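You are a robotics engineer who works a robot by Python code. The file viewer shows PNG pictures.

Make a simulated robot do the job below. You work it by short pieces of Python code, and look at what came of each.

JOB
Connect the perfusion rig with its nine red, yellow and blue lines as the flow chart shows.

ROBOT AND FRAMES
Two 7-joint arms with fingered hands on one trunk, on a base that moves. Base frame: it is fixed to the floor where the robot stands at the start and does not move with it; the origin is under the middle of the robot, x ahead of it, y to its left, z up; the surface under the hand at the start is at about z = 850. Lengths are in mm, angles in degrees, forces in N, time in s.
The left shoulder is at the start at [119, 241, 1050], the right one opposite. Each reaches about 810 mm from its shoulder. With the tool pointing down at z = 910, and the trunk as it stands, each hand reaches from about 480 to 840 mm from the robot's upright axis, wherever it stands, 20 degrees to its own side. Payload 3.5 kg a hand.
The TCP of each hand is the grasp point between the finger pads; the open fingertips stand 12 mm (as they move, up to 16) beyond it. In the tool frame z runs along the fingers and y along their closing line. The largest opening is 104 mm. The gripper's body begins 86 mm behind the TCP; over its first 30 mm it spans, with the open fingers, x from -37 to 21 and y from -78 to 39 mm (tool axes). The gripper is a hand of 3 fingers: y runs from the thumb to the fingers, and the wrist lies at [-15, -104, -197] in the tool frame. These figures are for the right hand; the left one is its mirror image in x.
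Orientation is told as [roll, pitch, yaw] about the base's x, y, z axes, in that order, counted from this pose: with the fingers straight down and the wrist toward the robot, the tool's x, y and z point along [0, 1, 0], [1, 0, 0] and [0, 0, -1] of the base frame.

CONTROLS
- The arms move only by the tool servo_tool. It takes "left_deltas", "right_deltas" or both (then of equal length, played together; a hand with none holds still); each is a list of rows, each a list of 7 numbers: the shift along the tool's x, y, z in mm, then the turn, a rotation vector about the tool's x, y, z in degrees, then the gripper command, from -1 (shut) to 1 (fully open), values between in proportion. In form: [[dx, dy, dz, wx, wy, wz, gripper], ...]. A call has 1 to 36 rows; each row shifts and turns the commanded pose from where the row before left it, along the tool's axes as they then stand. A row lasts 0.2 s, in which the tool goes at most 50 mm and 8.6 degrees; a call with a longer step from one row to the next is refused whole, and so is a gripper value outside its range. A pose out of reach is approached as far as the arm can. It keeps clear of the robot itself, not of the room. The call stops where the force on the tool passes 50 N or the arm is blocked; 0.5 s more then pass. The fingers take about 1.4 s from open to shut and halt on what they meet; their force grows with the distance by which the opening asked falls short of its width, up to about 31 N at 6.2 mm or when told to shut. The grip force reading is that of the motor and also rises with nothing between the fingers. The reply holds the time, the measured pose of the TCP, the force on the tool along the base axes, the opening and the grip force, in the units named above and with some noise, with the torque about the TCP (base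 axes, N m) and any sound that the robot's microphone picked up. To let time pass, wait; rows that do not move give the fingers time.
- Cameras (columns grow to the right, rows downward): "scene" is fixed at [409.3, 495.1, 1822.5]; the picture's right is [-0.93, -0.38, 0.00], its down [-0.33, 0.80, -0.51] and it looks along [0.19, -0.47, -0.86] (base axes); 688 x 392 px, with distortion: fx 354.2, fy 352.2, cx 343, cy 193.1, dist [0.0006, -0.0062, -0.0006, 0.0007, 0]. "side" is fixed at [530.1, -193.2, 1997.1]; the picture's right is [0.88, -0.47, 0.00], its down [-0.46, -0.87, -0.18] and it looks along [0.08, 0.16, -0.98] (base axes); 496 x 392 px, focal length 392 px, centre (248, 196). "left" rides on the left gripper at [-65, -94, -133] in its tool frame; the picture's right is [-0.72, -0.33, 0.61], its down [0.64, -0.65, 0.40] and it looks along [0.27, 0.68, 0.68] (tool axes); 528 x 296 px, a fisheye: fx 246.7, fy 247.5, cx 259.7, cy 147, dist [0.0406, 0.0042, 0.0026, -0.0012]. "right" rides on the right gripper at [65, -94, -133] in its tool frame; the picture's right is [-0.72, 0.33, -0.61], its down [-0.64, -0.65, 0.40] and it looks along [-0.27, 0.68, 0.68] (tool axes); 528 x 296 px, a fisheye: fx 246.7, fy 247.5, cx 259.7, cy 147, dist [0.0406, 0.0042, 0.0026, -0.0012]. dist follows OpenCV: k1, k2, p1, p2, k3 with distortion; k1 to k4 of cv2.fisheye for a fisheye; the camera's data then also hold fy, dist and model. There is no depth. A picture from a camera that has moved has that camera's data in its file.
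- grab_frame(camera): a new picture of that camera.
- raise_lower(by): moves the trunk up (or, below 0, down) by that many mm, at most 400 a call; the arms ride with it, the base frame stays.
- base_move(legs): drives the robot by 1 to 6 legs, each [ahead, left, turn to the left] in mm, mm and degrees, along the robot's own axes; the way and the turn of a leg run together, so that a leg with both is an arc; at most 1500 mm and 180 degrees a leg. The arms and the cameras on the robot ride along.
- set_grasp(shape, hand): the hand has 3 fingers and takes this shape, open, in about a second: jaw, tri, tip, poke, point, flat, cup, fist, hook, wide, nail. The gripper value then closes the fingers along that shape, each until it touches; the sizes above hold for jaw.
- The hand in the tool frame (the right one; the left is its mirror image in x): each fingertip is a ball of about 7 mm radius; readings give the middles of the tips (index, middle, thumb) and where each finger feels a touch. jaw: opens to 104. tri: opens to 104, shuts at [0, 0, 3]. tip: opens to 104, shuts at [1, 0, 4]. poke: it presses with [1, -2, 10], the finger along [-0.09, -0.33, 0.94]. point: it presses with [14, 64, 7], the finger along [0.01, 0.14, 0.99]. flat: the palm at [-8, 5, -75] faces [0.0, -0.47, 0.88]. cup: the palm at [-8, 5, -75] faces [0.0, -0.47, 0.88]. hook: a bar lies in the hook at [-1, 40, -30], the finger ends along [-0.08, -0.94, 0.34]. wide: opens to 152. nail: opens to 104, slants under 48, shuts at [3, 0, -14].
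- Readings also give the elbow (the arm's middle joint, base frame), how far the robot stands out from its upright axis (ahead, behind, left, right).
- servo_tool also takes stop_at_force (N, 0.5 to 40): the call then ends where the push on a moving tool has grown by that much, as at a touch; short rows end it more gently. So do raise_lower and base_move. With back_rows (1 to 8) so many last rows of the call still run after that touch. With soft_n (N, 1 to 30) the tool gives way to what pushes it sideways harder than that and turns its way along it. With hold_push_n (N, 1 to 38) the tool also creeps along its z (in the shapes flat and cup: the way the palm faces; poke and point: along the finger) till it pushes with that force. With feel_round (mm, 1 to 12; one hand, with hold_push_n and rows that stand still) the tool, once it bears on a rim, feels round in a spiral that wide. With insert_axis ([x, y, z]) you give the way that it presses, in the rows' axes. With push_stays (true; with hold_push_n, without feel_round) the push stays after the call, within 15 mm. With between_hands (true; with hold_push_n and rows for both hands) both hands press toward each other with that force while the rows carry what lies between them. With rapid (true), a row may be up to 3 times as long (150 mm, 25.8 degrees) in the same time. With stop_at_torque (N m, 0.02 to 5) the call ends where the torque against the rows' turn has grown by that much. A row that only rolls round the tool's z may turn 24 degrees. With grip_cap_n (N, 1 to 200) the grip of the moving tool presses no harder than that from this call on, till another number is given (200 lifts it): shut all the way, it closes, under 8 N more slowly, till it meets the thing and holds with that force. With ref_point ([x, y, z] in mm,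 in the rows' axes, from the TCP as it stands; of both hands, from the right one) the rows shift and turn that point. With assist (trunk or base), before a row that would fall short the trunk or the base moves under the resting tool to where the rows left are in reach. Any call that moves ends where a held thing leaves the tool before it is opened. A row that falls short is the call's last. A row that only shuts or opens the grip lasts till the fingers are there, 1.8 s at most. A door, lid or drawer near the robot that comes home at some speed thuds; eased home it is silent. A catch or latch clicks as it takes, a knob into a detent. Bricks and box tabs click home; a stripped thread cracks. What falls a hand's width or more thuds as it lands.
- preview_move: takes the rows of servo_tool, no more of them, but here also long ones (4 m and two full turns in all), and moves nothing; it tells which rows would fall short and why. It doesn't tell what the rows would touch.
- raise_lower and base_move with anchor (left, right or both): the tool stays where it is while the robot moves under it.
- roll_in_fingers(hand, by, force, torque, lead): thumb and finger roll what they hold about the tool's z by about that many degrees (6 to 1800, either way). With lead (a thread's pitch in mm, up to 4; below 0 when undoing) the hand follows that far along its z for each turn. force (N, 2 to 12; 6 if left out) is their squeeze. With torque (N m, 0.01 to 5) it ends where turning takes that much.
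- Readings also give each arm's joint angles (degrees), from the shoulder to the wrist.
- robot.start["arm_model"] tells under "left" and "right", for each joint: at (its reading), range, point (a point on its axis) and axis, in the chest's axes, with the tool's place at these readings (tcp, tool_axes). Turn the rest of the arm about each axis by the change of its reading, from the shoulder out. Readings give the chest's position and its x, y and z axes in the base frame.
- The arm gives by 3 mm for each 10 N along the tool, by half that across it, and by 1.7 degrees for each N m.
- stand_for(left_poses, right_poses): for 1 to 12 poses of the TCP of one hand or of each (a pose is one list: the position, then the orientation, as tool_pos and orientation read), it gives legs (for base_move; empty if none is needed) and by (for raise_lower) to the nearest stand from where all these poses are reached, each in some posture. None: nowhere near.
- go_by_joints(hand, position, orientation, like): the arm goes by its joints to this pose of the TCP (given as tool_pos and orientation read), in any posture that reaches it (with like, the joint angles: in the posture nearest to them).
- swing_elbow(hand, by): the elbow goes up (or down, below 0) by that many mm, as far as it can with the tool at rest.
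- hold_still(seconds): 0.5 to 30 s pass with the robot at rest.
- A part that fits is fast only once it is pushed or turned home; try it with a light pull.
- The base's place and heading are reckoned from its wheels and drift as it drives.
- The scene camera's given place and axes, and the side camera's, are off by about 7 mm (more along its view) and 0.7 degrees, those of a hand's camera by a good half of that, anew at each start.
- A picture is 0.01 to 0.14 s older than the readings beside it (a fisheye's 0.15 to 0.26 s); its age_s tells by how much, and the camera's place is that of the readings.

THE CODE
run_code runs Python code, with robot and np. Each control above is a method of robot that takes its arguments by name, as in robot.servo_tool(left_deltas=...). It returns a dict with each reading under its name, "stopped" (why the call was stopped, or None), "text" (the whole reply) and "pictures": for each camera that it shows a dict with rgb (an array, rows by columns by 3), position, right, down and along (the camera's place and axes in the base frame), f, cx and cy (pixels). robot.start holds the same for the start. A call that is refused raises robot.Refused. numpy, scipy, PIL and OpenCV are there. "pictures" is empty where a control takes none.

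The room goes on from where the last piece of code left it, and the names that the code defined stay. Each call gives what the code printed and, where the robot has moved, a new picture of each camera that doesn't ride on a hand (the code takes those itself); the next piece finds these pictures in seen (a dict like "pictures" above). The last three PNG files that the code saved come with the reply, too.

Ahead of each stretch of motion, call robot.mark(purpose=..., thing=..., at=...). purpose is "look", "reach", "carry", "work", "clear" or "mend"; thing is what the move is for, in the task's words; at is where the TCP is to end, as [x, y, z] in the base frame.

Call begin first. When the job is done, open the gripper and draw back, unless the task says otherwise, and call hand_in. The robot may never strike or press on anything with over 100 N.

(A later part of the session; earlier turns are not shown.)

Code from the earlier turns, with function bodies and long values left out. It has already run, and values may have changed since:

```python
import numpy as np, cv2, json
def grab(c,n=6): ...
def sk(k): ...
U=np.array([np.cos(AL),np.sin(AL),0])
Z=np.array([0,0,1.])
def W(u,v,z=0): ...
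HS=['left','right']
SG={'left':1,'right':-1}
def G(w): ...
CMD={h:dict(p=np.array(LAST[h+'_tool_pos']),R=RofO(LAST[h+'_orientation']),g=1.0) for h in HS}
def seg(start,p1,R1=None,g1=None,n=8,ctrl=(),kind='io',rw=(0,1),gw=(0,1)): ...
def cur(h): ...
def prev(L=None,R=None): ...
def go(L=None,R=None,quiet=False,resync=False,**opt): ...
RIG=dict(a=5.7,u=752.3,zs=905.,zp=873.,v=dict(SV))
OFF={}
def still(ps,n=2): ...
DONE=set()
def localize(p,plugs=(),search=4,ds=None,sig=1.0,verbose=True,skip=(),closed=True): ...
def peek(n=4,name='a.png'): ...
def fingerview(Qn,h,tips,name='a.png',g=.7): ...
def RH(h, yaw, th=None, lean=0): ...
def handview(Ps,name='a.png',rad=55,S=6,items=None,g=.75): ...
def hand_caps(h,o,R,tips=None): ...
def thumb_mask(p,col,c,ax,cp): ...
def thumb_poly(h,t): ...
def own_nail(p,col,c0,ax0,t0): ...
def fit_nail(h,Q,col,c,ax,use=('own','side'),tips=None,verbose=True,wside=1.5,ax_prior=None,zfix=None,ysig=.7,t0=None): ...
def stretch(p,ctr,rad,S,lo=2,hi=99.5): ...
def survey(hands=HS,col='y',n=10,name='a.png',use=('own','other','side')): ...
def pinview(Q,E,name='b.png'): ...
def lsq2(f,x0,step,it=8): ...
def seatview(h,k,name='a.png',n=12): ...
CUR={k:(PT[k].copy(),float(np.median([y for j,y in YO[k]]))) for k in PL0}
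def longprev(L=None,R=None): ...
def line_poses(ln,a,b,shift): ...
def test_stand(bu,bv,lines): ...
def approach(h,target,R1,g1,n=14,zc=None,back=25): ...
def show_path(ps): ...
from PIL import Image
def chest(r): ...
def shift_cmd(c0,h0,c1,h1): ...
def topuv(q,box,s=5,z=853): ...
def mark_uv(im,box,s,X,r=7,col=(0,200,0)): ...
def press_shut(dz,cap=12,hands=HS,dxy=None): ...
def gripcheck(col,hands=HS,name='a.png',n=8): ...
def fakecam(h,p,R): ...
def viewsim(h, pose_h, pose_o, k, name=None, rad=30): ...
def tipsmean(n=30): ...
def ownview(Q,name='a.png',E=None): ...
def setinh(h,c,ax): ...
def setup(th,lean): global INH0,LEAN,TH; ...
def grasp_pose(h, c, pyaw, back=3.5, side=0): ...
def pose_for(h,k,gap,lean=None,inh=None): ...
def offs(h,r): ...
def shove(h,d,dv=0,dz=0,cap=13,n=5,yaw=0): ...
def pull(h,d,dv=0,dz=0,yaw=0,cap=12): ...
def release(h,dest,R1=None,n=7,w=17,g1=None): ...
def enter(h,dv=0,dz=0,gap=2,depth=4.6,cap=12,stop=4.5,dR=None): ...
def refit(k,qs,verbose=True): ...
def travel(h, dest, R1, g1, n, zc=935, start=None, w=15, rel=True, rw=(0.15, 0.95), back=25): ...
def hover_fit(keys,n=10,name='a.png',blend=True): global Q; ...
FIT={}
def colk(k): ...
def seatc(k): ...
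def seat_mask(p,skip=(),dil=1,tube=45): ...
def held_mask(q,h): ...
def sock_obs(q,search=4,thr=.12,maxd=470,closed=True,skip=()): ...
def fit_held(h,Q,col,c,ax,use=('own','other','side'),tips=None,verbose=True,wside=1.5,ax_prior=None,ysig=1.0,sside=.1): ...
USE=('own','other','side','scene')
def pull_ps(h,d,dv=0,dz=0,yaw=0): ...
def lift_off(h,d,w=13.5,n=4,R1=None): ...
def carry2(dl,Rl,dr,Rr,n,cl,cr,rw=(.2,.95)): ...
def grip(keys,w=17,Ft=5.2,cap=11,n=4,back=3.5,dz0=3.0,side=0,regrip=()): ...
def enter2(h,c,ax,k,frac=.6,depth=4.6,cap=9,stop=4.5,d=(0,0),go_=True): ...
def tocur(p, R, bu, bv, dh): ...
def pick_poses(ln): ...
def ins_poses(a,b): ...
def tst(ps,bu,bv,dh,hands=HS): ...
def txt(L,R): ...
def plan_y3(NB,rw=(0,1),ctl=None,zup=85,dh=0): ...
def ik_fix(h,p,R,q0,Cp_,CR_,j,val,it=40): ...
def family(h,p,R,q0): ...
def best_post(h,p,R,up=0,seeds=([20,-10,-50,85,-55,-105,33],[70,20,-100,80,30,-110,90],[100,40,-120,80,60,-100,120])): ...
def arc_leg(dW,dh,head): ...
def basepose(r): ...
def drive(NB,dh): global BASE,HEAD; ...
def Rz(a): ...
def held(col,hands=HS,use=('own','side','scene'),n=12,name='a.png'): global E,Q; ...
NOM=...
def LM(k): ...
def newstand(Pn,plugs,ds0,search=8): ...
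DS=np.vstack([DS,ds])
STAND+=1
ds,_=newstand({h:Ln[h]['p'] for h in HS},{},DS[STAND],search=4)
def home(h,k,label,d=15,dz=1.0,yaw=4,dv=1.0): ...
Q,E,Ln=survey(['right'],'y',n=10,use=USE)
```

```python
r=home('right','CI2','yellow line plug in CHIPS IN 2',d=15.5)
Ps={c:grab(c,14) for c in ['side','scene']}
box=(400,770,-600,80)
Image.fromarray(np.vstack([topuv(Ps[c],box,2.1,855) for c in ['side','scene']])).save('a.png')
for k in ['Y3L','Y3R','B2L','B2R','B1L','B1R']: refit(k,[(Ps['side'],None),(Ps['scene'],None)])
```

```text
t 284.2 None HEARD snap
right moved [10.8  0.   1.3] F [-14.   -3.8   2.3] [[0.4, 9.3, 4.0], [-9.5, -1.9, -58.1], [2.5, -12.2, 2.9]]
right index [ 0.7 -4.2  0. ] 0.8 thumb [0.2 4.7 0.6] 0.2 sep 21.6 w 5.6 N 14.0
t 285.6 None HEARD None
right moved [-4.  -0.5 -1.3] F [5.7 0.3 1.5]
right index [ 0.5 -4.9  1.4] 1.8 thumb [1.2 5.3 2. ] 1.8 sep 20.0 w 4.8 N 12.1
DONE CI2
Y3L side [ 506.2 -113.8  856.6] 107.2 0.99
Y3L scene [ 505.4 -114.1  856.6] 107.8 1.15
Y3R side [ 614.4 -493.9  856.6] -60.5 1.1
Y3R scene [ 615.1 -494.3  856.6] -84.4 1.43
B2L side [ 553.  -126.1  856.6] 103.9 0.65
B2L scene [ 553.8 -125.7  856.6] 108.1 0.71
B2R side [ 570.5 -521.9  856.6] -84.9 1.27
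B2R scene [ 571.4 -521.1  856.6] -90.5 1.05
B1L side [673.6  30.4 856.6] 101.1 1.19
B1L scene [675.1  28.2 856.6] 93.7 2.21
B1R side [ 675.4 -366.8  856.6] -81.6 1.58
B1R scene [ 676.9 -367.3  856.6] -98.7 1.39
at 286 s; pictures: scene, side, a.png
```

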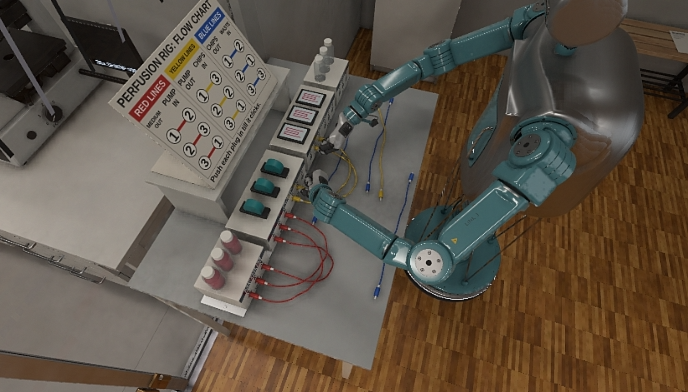

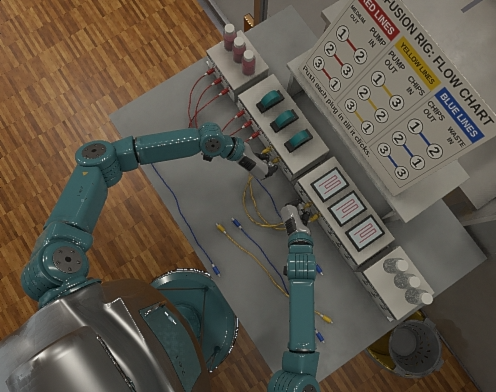

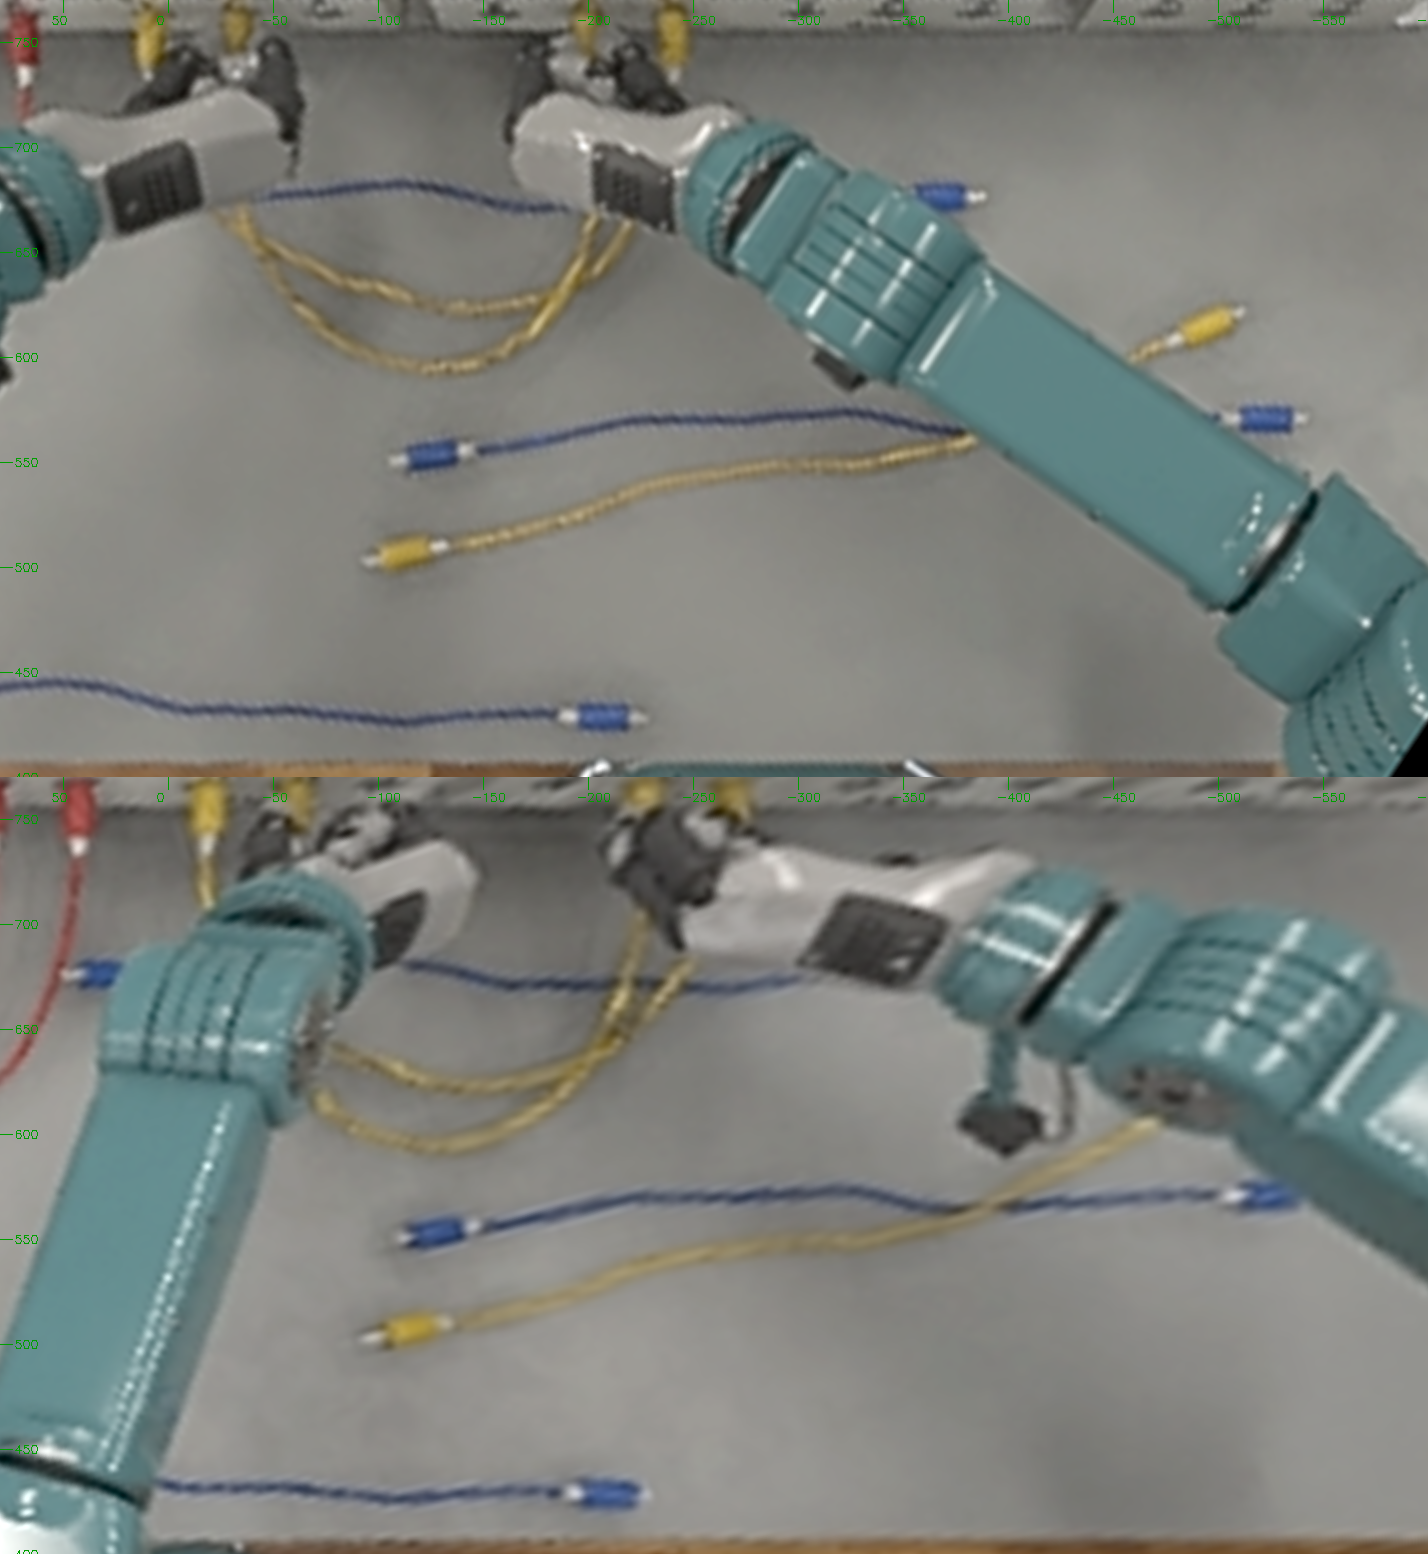

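```python
CUR['Y3L']=(W(505.9,-113.9,RIG['zp']),107.3);CUR['Y3R']=(W(614.5,-494,RIG['zp']),-61)
OFFP={'left':np.array([6.2,-6.6,-1.1]),'right':np.array([1.2,-5.4,-.6])}
K={'left':'Y3L','right':'Y3R'};ps={}
for h,k in K.items():
    gp,gR=grasp_pose(h,*CUR[k]);ps[h]=still(travel(h,gp+Z*17-OFFP[h],gR,G(17),20,zc=935,w=14),2);show_path(ps[h])
r=prev(ps['left'],ps['right'])
if 'every row' in r['text']:
    robot.mark(purpose='reach',thing='plugs of the last yellow line',at=[float(x) for x in ps['left'][-1][0]])
    r=go(ps['left'],ps['right']);hover_fit(K)
```

```text
[[729, -35, 897, -82], [728, -35, 902, -82], [726, -35, 907, -82], [722, -36, 913, -82], [717, -37, 919, -82], [709, -39, 924, -76], [699, -42, 928, -69], [685, -46, 931, -62], [669, -51, 934, -55], [650, -58, 935, -47], [630, -65, 934, -39], [608, -72, 932, -31], [586, -80, 929, -23], [566, -88, 925, -15], [547, -95, 919, -8], [531, -101, 913, -1], [519, -105, 906, 5], [511, -109, 899, 11], [505, -111, 892, 16], [503, -112, 885, 17], [502, -112, 879, 17], [502, -112, 879, 17], [502, -112, 879, 17]]
[[732, -196, 895, 99], [731, -196, 900, 99], [729, -197, 905, 99], [727, -200, 911, 99], [723, -204, 917, 99], [718, -212, 923, 95], [712, -223, 927, 90], [704, -238, 931, 85], [695, -257, 933, 79], [685, -281, 934, 74], [674, -307, 934, 68], [663, -336, 932, 63], [652, -365, 929, 57], [642, -393, 925, 52], [633, -419, 919, 47], [626, -441, 913, 42], [620, -458, 906, 38], [616, -470, 899, 34], [614, -478, 891, 30], [612, -482, 884, 29], [612, -483, 878, 29], [612, -483, 878, 29], [612, -483, 878, 29]]
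left_deltas 23 max step 23.3 8.0
right_deltas 23 max step 31.3 5.6
every row is in reach
left fingertips at the last pose, as now bent (base frame): [[517.0, -57.0, 875.0], [514.0, -96.0, 925.0], [497.0, -61.0, 876.0]]
right fingertips at the last pose, as now bent (base frame): [[666.0, -414.0, 875.0], [635.0, -391.0, 925.0], [649.0, -426.0, 876.0]]
t 292.1 stopped: None
  left [[509.1, -61.4, 878.1], [44.9, -4.4, 17.4], [-0.3, -0.1, 0.0], 16.4, 0.1]
  right [[657.0, -417.0, 877.9], [-44.8, -4.7, 29.3], [-0.3, -1.4, -0.5], 14.6, 0.1]
  extra {'left_mean force': [0.09, -0.19, 0.18], 'right_mean force': [-0.14, -0.38, -0.33], "left joints allow a turn about the tool's z of": [70.0, -20.0], "right joints allow a turn about the tool's z of": [80.0, -240.0]}
left dv [-1.01  1.15  0.46  0.02 -0.02  0.1 ] {'SPO1': [-0.32, 0.17, 0.56], 'SPO2': [0.23, 0.15, 0.3], 'PO3': [-0.03, -0.0, 0.12]}
right dv [-0.61  2.41  0.13 -0.05 -0.01  0.1 ] {'CO2': [-0.06, -0.05, 0.16], 'CO3': [-0.01, -0.01, 0.17], 'W1': [0.33, 0.06, 0.3]}
left Y3L moved [-1.9 -2.7  0. ] yaw 107.0 was 107.3 e 1.24 off [ 4.1 -5.3 -1.8]
right Y3R moved [-3.6  2.6  0. ] yaw -60.6 was -61 e 1.52 off [-0.7 -3.4 -0.7]
at 292 s; pictures: scene, side, a.png
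```

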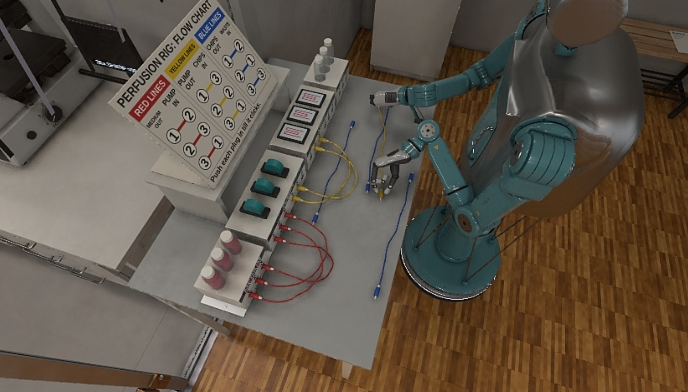

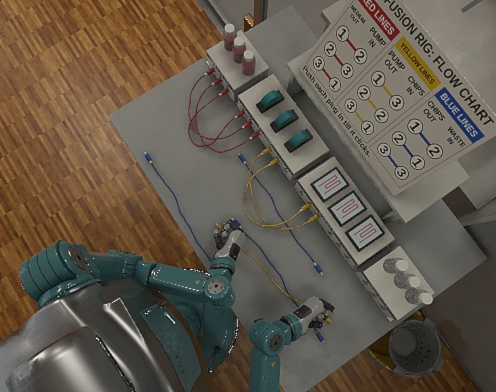

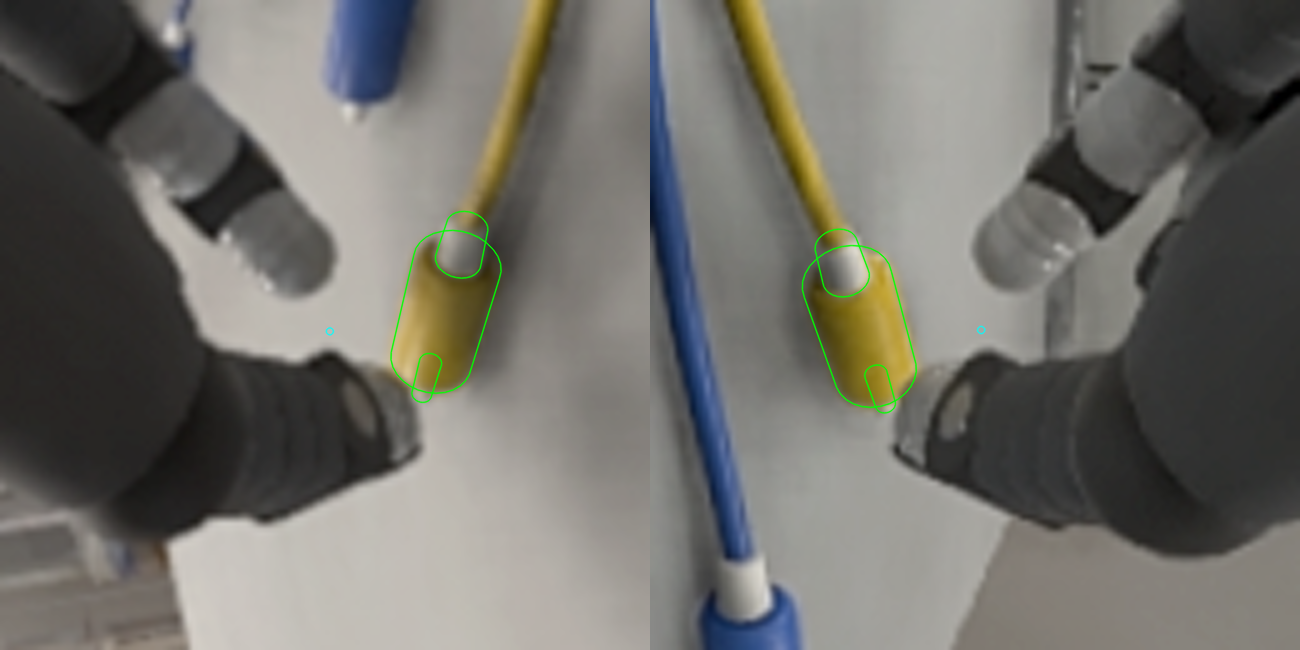

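```python
def blend(K,wf=.4):
    # the hand camera looks at a flat angle: along its ray trust the fixed camera, and take the rest as a height error
    for h,k in K.items():
        d=FIT[k][0]-CUR[k][0];r_=FIT[k][0]-Q[h]['position'];hz=-r_[2];r_[2]=0;L_=np.linalg.norm(r_);e=r_/L_;da=d@e
        CUR[k]=(FIT[k][0]-e*da*(1-wf),.6*FIT[k][1]+.4*CUR[k][1]);OFF[h]=OFF[h]+Z*(-da*(1-wf)*hz/L_);print(h,'along',round(da,1),'across',np.linalg.norm(d-e*da).round(1),'OFF',OFF[h].round(1))
blend(K)
robot.mark(purpose='reach',thing='plugs of the last yellow line',at=[float(x) for x in CUR['Y3L'][0]-OFF['left']])
r=grip(K,dz0=2.8,Ft=4.8,cap=12)
Q={h:localize(grab(h,10))['q'] for h in HS};ownview(Q)
```

```text
left along -3.3 across 0.7 OFF [ 4.1 -5.3 -1.1]
right along -4.4 across 0.2 OFF [-0.7 -3.4  0.2]
left press 6.49 [None, None, [0.1, -19.7, 10.7]] [[0.1, 14.9, 4.0], [9.1, -4.2, -47.4], [3.4, -15.6, 1.7]]
right press 5.87 [None, None, [0.3, -19.3, 11.7]] [[0.7, 15.5, 4.3], [-9.0, -4.1, -45.8], [-1.5, -15.9, 3.3]]
t 295.4 None
left F [0.12, 0.4, 6.43] [[-2.0, 9.1, 4.1], [8.9, -3.8, -53.2], [1.9, -11.6, 3.5]]
left index [ 0.3 -2.   2.7] 1.9 thumb [-1.   4.1  0.6] 0.8 sep 21.1 w 5.7 N 12.0
right F [0.56, -0.29, 4.69] [[1.1, 9.9, 4.6], [-9.2, -3.8, -53.6], [-1.5, -11.8, 2.9]]
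right index [ 1.2 -3.2  1.3] 2.0 thumb [0.4 5.2 0.4] 0.1 sep 21.9 w 6.9 N 11.7
left dv [-0.46  0.43 -0.9  -0.03  0.04  0.04] {'SPO2': [0.03, 0.11, 0.3], 'PO3': [0.01, -0.01, 0.12]}
right dv [-0.81  3.2  -0.55 -0.    0.03  0.11] {'CO2': [-0.0, -0.1, 0.16], 'CO3': [-0.01, 0.04, 0.15]}
at 295 s; pictures: scene, side, a.png
```

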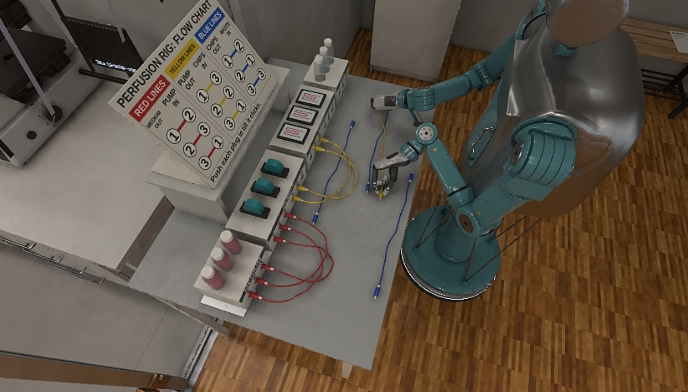

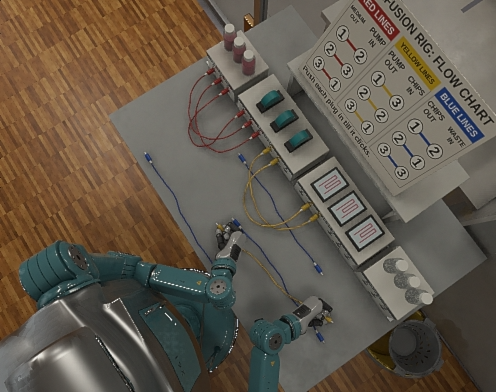

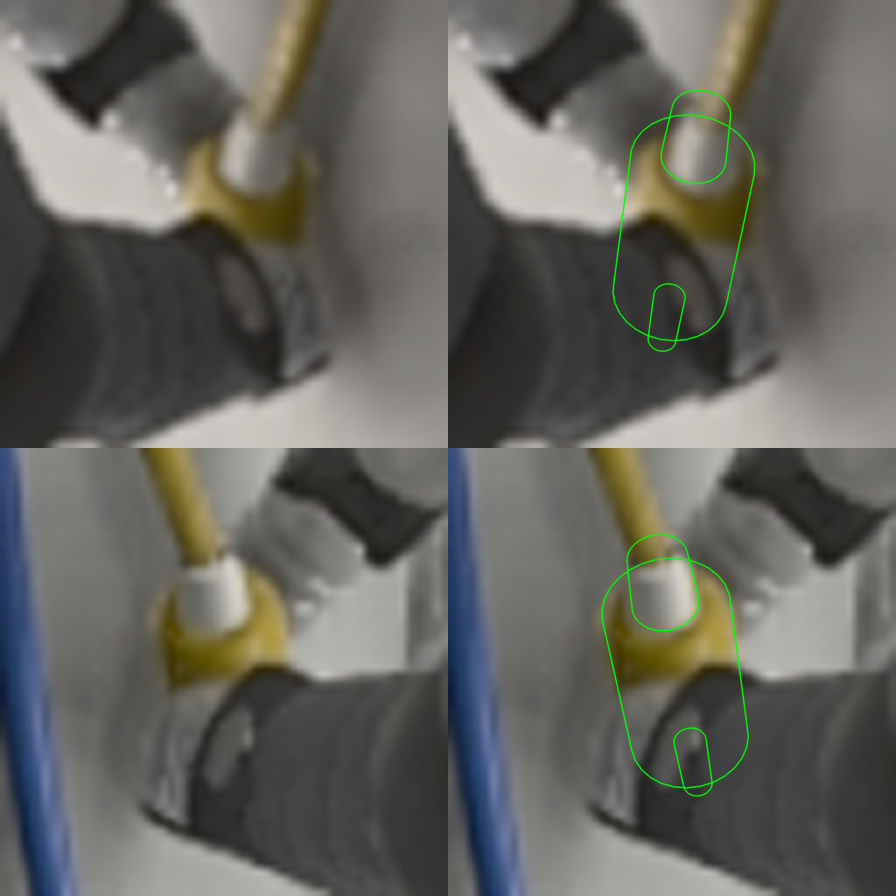

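```python
TG={'left':'PO3','right':'CI1'}
INH={'left':(np.array([1.6,-1.4,7.2]),NOM['left'][1]),'right':(np.array([-2.4,-.4,7.8]),NOM['right'][1])}
OFFI={'left':np.array([7.2,-6.5,-2.0]),'right':np.array([2.7,-5.6,0.1])}
d={h:pose_for(h,TG[h],7.5) for h in HS};dl,dr=d['left'][0]-OFFI['left'],d['right'][0]-OFFI['right']+W(-3,-48,22)
pL,pR=cur('left')[0],cur('right')[0]
pl,pr=carry2(dl,d['left'][1],dr,d['right'][1],24,[pL+W(0,-4,110),pL+W(60,5,125),W(720,-80,985),dl+W(-8,0,50)],[pR+W(0,18,110),pR+W(20,70,125),W(715,-290,985),dr+W(-8,-8,40)],rw=(.1,.88))
if txt(pl,pr)=='ok':
    robot.mark(purpose='carry',thing='yellow line to PUMP OUT 3 and CHIPS IN 1',at=[float(x) for x in dl])
    r=go(pl,pr,grip_cap_n=12)
    for h in HS: offs(h,r)
    Q,E,Ln=survey(HS,'y',n=14,use=USE);pinview(Q,{'left':E['left']})
```

```text
[[503, -115, 872, 17], [504, -115, 885, 17], [507, -115, 899, 17], [511, -115, 912, 15], [518, -114, 925, 10], [527, -113, 937, 4], [539, -111, 947, -2], [554, -109, 956, -8], [570, -106, 963, -14], [589, -103, 967, -21], [608, -99, 970, -28], [628, -95, 970, -35], [646, -92, 969, -42], [663, -88, 966, -49], [677, -85, 961, -55], [688, -82, 955, -62], [697, -80, 948, -68], [703, -78, 941, -74], [707, -77, 933, -80], [710, -76, 925, -84], [712, -75, 917, -84], [713, -75, 910, -84], [714, -75, 903, -84], [714, -75, 898, -84]]
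[[612, -482, 870, 29], [613, -479, 884, 29], [614, -475, 897, 29], [616, -469, 911, 31], [618, -461, 924, 34], [622, -451, 936, 38], [627, -439, 946, 42], [634, -425, 955, 46], [641, -408, 962, 50], [650, -389, 967, 54], [659, -369, 970, 59], [669, -347, 971, 63], [678, -326, 971, 68], [686, -304, 969, 72], [693, -284, 966, 77], [699, -266, 962, 81], [703, -250, 957, 85], [707, -236, 951, 89], [709, -225, 945, 93], [711, -217, 939, 96], [712, -210, 933, 96], [713, -206, 927, 96], [714, -204, 922, 96], [715, -203, 917, 96]]
spacing [383, 379, 374, 368, 360, 351, 339, 325, 309, 292, 274, 255, 236, 217, 200, 184, 170, 158, 148, 141, 136, 132, 130, 129]
apex u [513, 508, 504, 499, 496, 493, 493, 494, 497, 502, 508, 514, 521, 528, 534, 539, 542, 545, 546, 547, 548, 548, 549, 549]
left_deltas 26 max step 19.9 6.9
right_deltas 26 max step 23.5 4.6
every row is in reach
left fingertips at the last pose, as now bent (base frame): [[719.0, -12.0, 893.0], [684.0, 2.0, 941.0], [719.0, 10.0, 895.0]]
right fingertips at the last pose, as now bent (base frame): [[730.0, -118.0, 916.0], [698.0, -139.0, 963.0], [734.0, -140.0, 917.0]]
t 300.7 stopped: None
  left [[717.2, -2.4, 896.7], [45.0, -4.6, -84.2], [0.5, 0.1, -0.3], 4.7, 5.4]
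  right [[728.7, -127.6, 919.7], [-45.1, -4.6, 96.2], [0.1, -1.2, 0.5], 7.3, 4.9]
  extra {'left_mean force': [-0.27, 0.09, -0.06], 'left_touch': [[-0.8, 4.0, 4.2], None, [0.3, -7.5, 3.8]], 'right_mean force': [0.33, 0.14, 0.09], 'right_touch': [[1.6, 5.0, 3.8], None, [-0.6, -6.8, 3.2]], "left joints allow a turn about the tool's z of": [220.0, -80.0], "right joints allow a turn about the tool's z of": [40.0, -90.0]}
left index [ 0.3 -6.3  0.3] 0.5 thumb [-1.6  4.1  0.3] 1.0 sep 22.1 w 4.7 N 5.4
right index [ 0.7 -3.7 -0.7] 0.3 thumb [1.9 6.5 0.4] 1.1 sep 22.3 w 7.3 N 4.9
left dv [ 0.26  1.8  -1.46  0.01  0.03  0.06] {'SPO2': [0.32, 0.07, 0.45], 'SCI2': [-0.57, 0.17, 0.41], 'SCI3': [0.21, -0.03, 0.3]}
right dv [ 0.64  0.08 -1.65  0.02  0.03 -0.07] {'PO3': [0.11, 0.34, 0.31], 'SCI3': [-0.25, -0.29, 0.39]}
left rigid prediction [-7.4 -0.9  0.5]
left in tool [ 0.7 -1.3  7. ] yaw -3.3 pitch 0.9 tips above axis 2.2 along -2.5 e 1.06 ['own', 'other', 'side', 'scene'] shifts [ 0.74  0.33  0.01  0.09 -0.26 -0.02  0.05 -0.22]
   tip-socket PO3 [-8.2 -2.   0.3] off [ 7.4 -7.1 -1.6]
right rigid prediction [-11.2 -48.   22.9]
right in tool [-2.1  1.   7.1] yaw 10.0 pitch 6.0 tips above axis 1.7 along -3.8 e 0.98 ['own', 'other', 'side', 'scene'] shifts [ 0.33 -0.41  0.13  0.    0.07 -0.01 -0.16 -0.55]
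   tip-socket CI1 [-12.4 -42.8  25.4] off [ 1.9 -5.5  1. ]
at 301 s; pictures: scene, side, a.png, b.png
```

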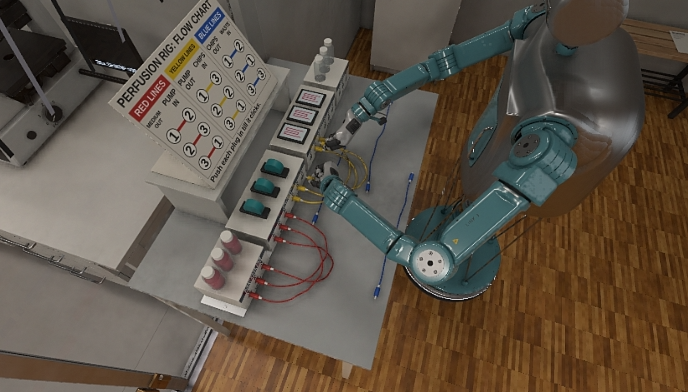

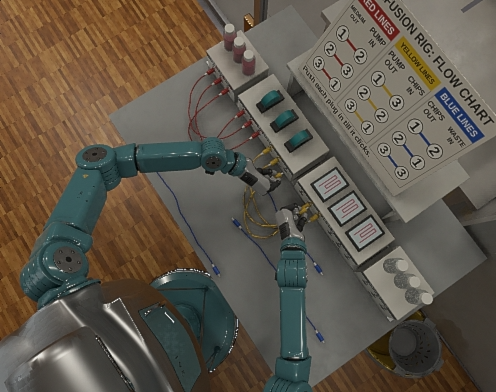

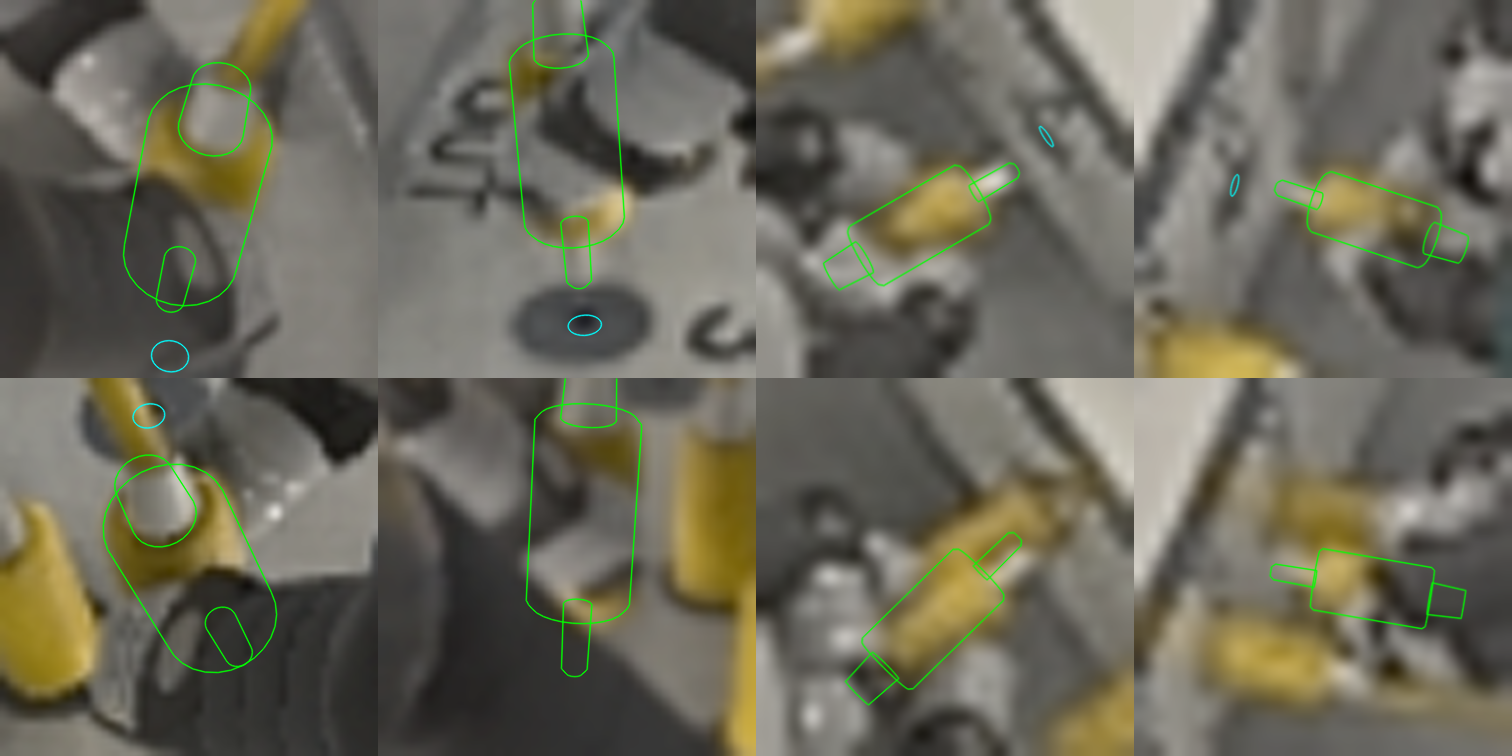

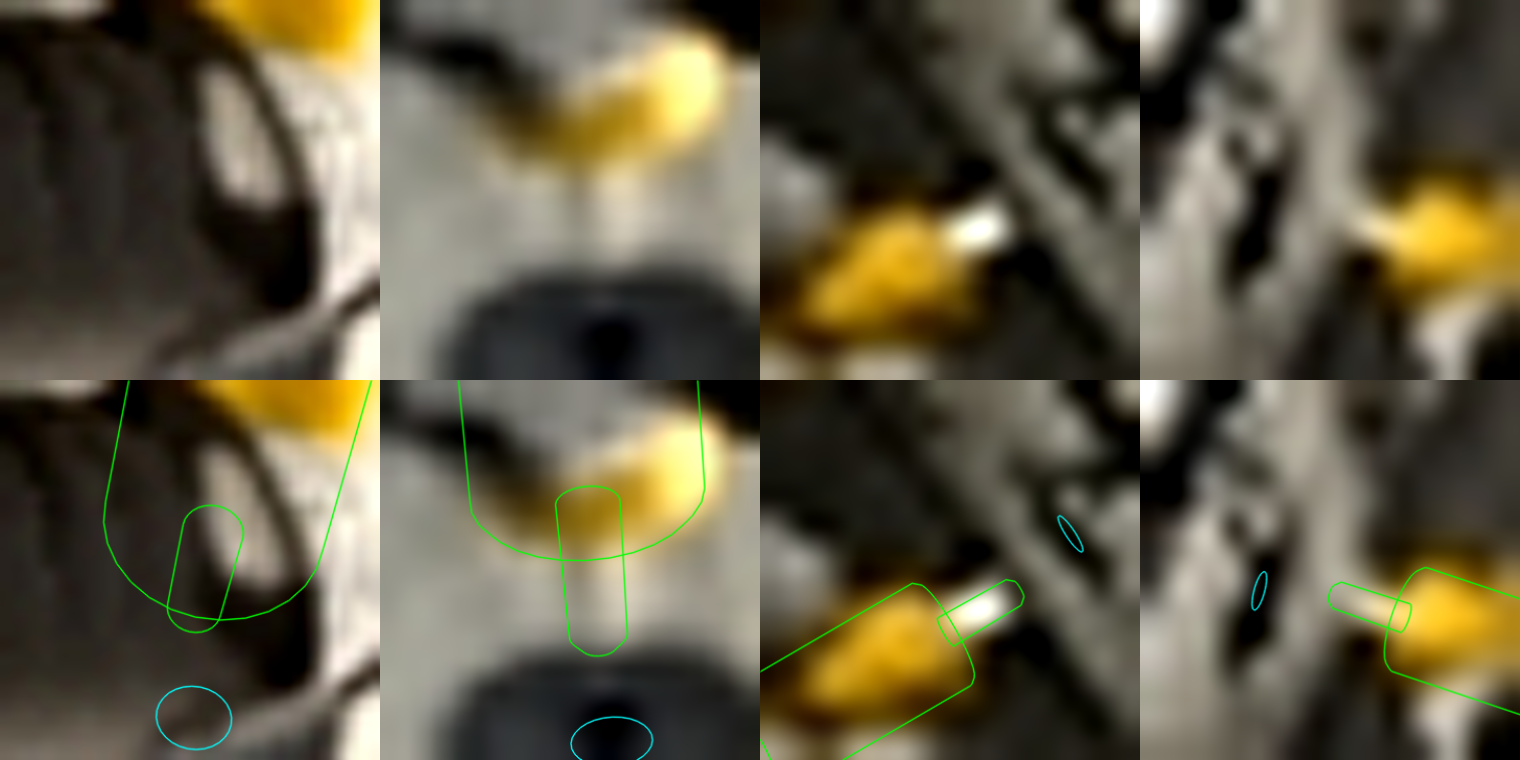

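```python
robot.mark(purpose='work',thing='yellow line plug into PUMP OUT 3',at=[float(x) for x in CMD['left']['p']+U*12])
r=enter2('left',*E['left'],'PO3',frac=.6,cap=12,d=(-0.2,-0.3))
Q,E,Ln=survey(['left'],'y',n=10,use=USE);pinview(Q,E)
```

```text
t 303.0 None
left moved [13.2  1.   0.7] of [12.8  0.9 -0.4] F [-2.5 -0.1 -0.1] [[-0.4, 9.2, 4.1], [8.5, -2.2, -59.0], [1.9, -11.6, 3.5]] None
left index [-0.2 -4.  -0.1] 0.4 thumb [-0.8  4.   0.4] 0.5 sep 20.9 w 5.9 N 12.0
left dv [ 0.08  1.1   0.41 -0.03 -0.02 -0.  ] {'SPO2': [0.24, 0.07, 0.44], 'CI1': [-0.09, -0.01, 0.25], 'SCI2': [-0.51, 0.3, 0.37], 'SCI3': [0.29, 0.02, 0.3], 'CO2': [-0.02, -0.16, 0.25]}
right dv [-0.21 -0.42 -1.14 -0.02  0.03 -0.01] {'SCI3': [-0.14, 0.0, 0.41]}
left rigid prediction [ 4.  -0.1  0. ]
left in tool [ 0.5 -1.8  5.5] yaw -2.7 pitch 5.3 tips above axis 1.5 along -0.8 e 1.25 ['own', 'other', 'side', 'scene'] shifts [-0.26  0.11 -0.02 -0.07  0.    0.03 -0.3  -0.17]
   tip-socket PO3 [ 2.7 -0.   2.7] off [ 6.8 -7.  -1.3]
at 303 s; pictures: scene, side, a.png, b.png
```

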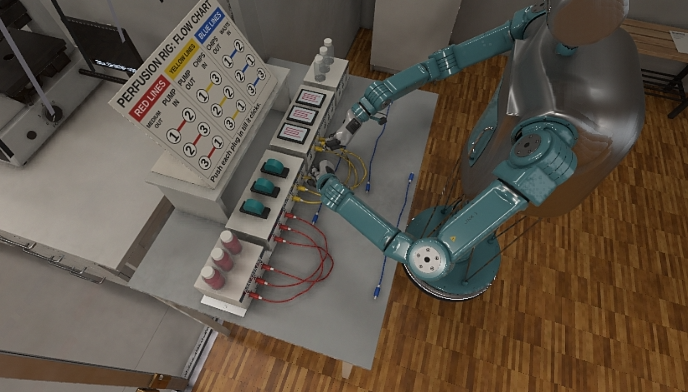

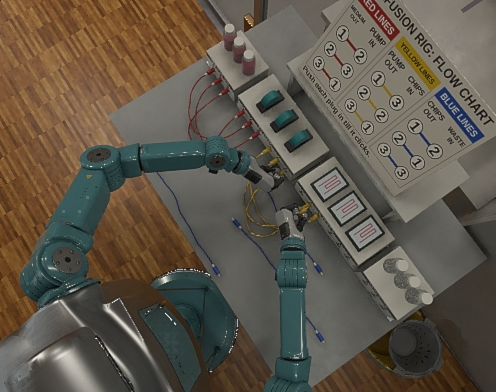

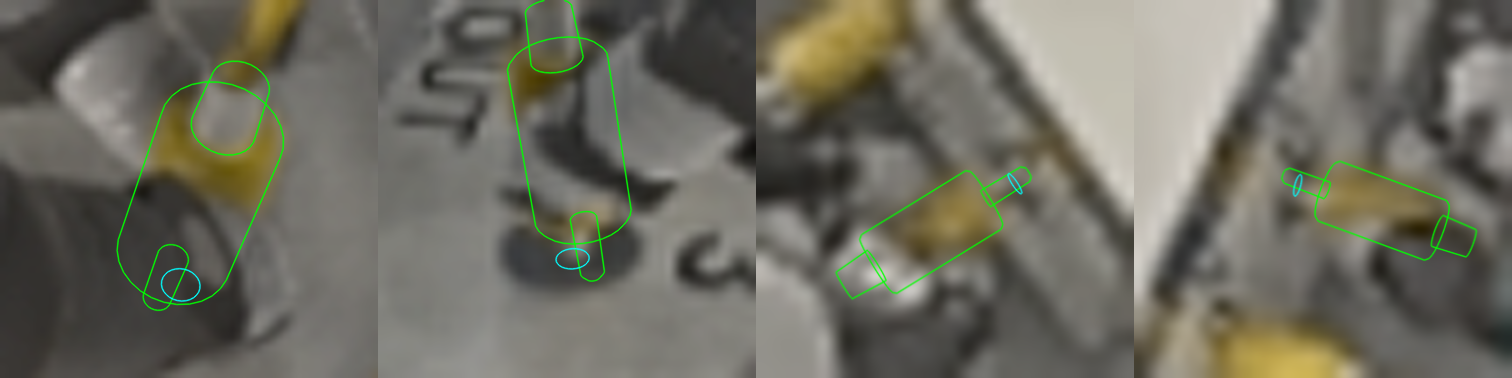

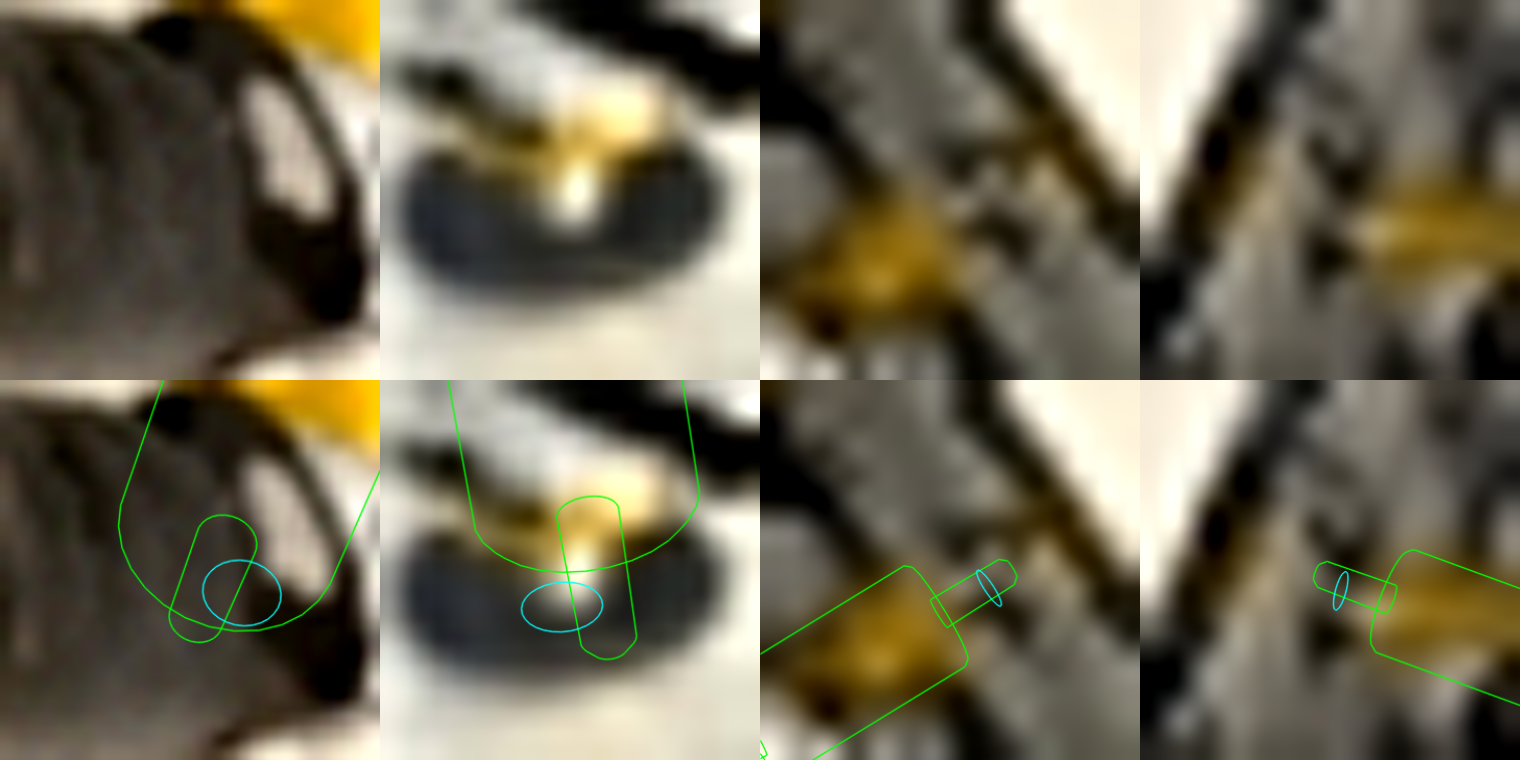

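```python
r=home('left','PO3','yellow line plug in PUMP OUT 3',d=15,dz=0.7)
```

```text
t 304.8 None HEARD snap
left moved [ 7.6 -0.3 -0.6] F [-14.4  -0.5   1.7] [[-0.4, 9.2, 4.1], [8.5, -2.2, -59.0], [0.4, -12.6, 2.9]]
left index [-0.6 -4.5 -0.9] 0.1 thumb [-1.4  5.   0.6] 1.0 sep 21.8 w 7.6 N 14.1
t 306.5 None HEARD None
left moved [-3.3  0.8 -0.8] F [ 2.8 -0.1  0.3]
left index [ 0.6 -4.6 -0.4] -0.3 thumb [-3.5  4.7  1.4] 3.1 sep 20.5 w 4.9 N 12.1
DONE PO3
at 306 s; pictures: scene, side
```

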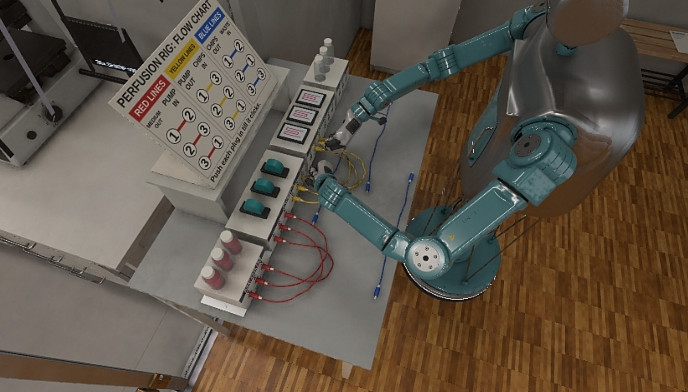

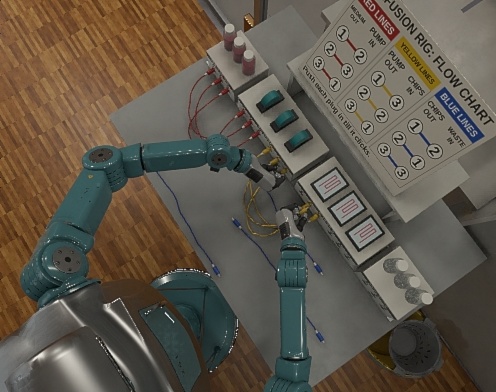

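```python
INH['right']=(np.array([-2.3,-.1,7.5]),NOM['right'][1])
p1,R1=pose_for('right','CI1',6.5);p1=p1-np.array([2.3,-5.6,0.4]);p0=cur('right')[0]
pl=lift_off('left',W(-16,38,33),n=6,R1=RH('left',RIG['a']-90,lean=-4.5))
pr=[cur('right')]+seg(cur('right'),p1,R1,None,7,[p0+W(0,25,3),p1+W(-1,0,20)])
pl=still(pl,3);pr=still(pr,2)
show_path(pl);show_path(pr);s=txt(pl,pr);print(s)
if s=='ok':
    robot.mark(purpose='carry',thing='yellow line plug to CHIPS IN 1',at=[float(x) for x in p1])
    r=go(pl,pr,quiet=True,grip_cap_n=12);print(r['stopped'],r.get('heard'),r.get('right_mean force'),r.get('left_mean force'));offs('right',r)
    Q,E,Ln=survey(['right'],'y',n=14,use=USE);pinview(Q,E)
```

```text
[[730, -74, 897, -83], [729, -73, 902, -83], [728, -71, 910, -83], [726, -64, 918, -83], [722, -55, 924, -84], [717, -44, 928, -84], [714, -36, 930, -84], [714, -36, 930, -84], [714, -36, 930, -84], [714, -36, 930, -84]]
[[715, -203, 917, 96], [715, -196, 918, 96], [715, -186, 918, 96], [716, -175, 916, 96], [717, -165, 913, 96], [718, -159, 907, 96], [719, -156, 900, 96], [719, -155, 895, 96], [719, -155, 895, 96], [719, -155, 895, 96]]
ok
None None [0.07, 0.33, -0.25] [0.0, -0.01, 0.3]
right index [ 0.5 -5.1  0.6] 1.2 thumb [1.3 6.8 0.3] 0.6 sep 23.4 w 6.3 N 5.6
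left dv [-0.44  0.89 -0.73 -0.08  0.01  0.07] {'SPO1': [0.82, -0.08, 0.35], 'SPO2': [-0.04, 0.16, 0.4], 'SPO3': [-1.04, -0.62, 0.55], 'CI1': [-0.14, 0.17, 0.25]}
right dv [ 0.09 -0.25 -0.92 -0.04  0.02 -0.01] {'SPO1': [0.04, -0.1, 0.5], 'SPO2': [-0.11, 0.05, 0.31]}
right rigid prediction [-5.9 -0.6  0.9]
right in tool [-2.1  0.4  8. ] yaw 0.4 pitch 2.9 tips above axis 2.8 along -4.1 e 1.03 ['own', 'other', 'side', 'scene'] shifts [-0.52  0.46 -0.04  0.05 -0.32 -0.14 -0.15 -0.29]
   tip-socket CI1 [-5.8  0.2  1.5] off [ 2.9 -6.   1.3]
at 309 s; pictures: scene, side, a.png, b.png
```

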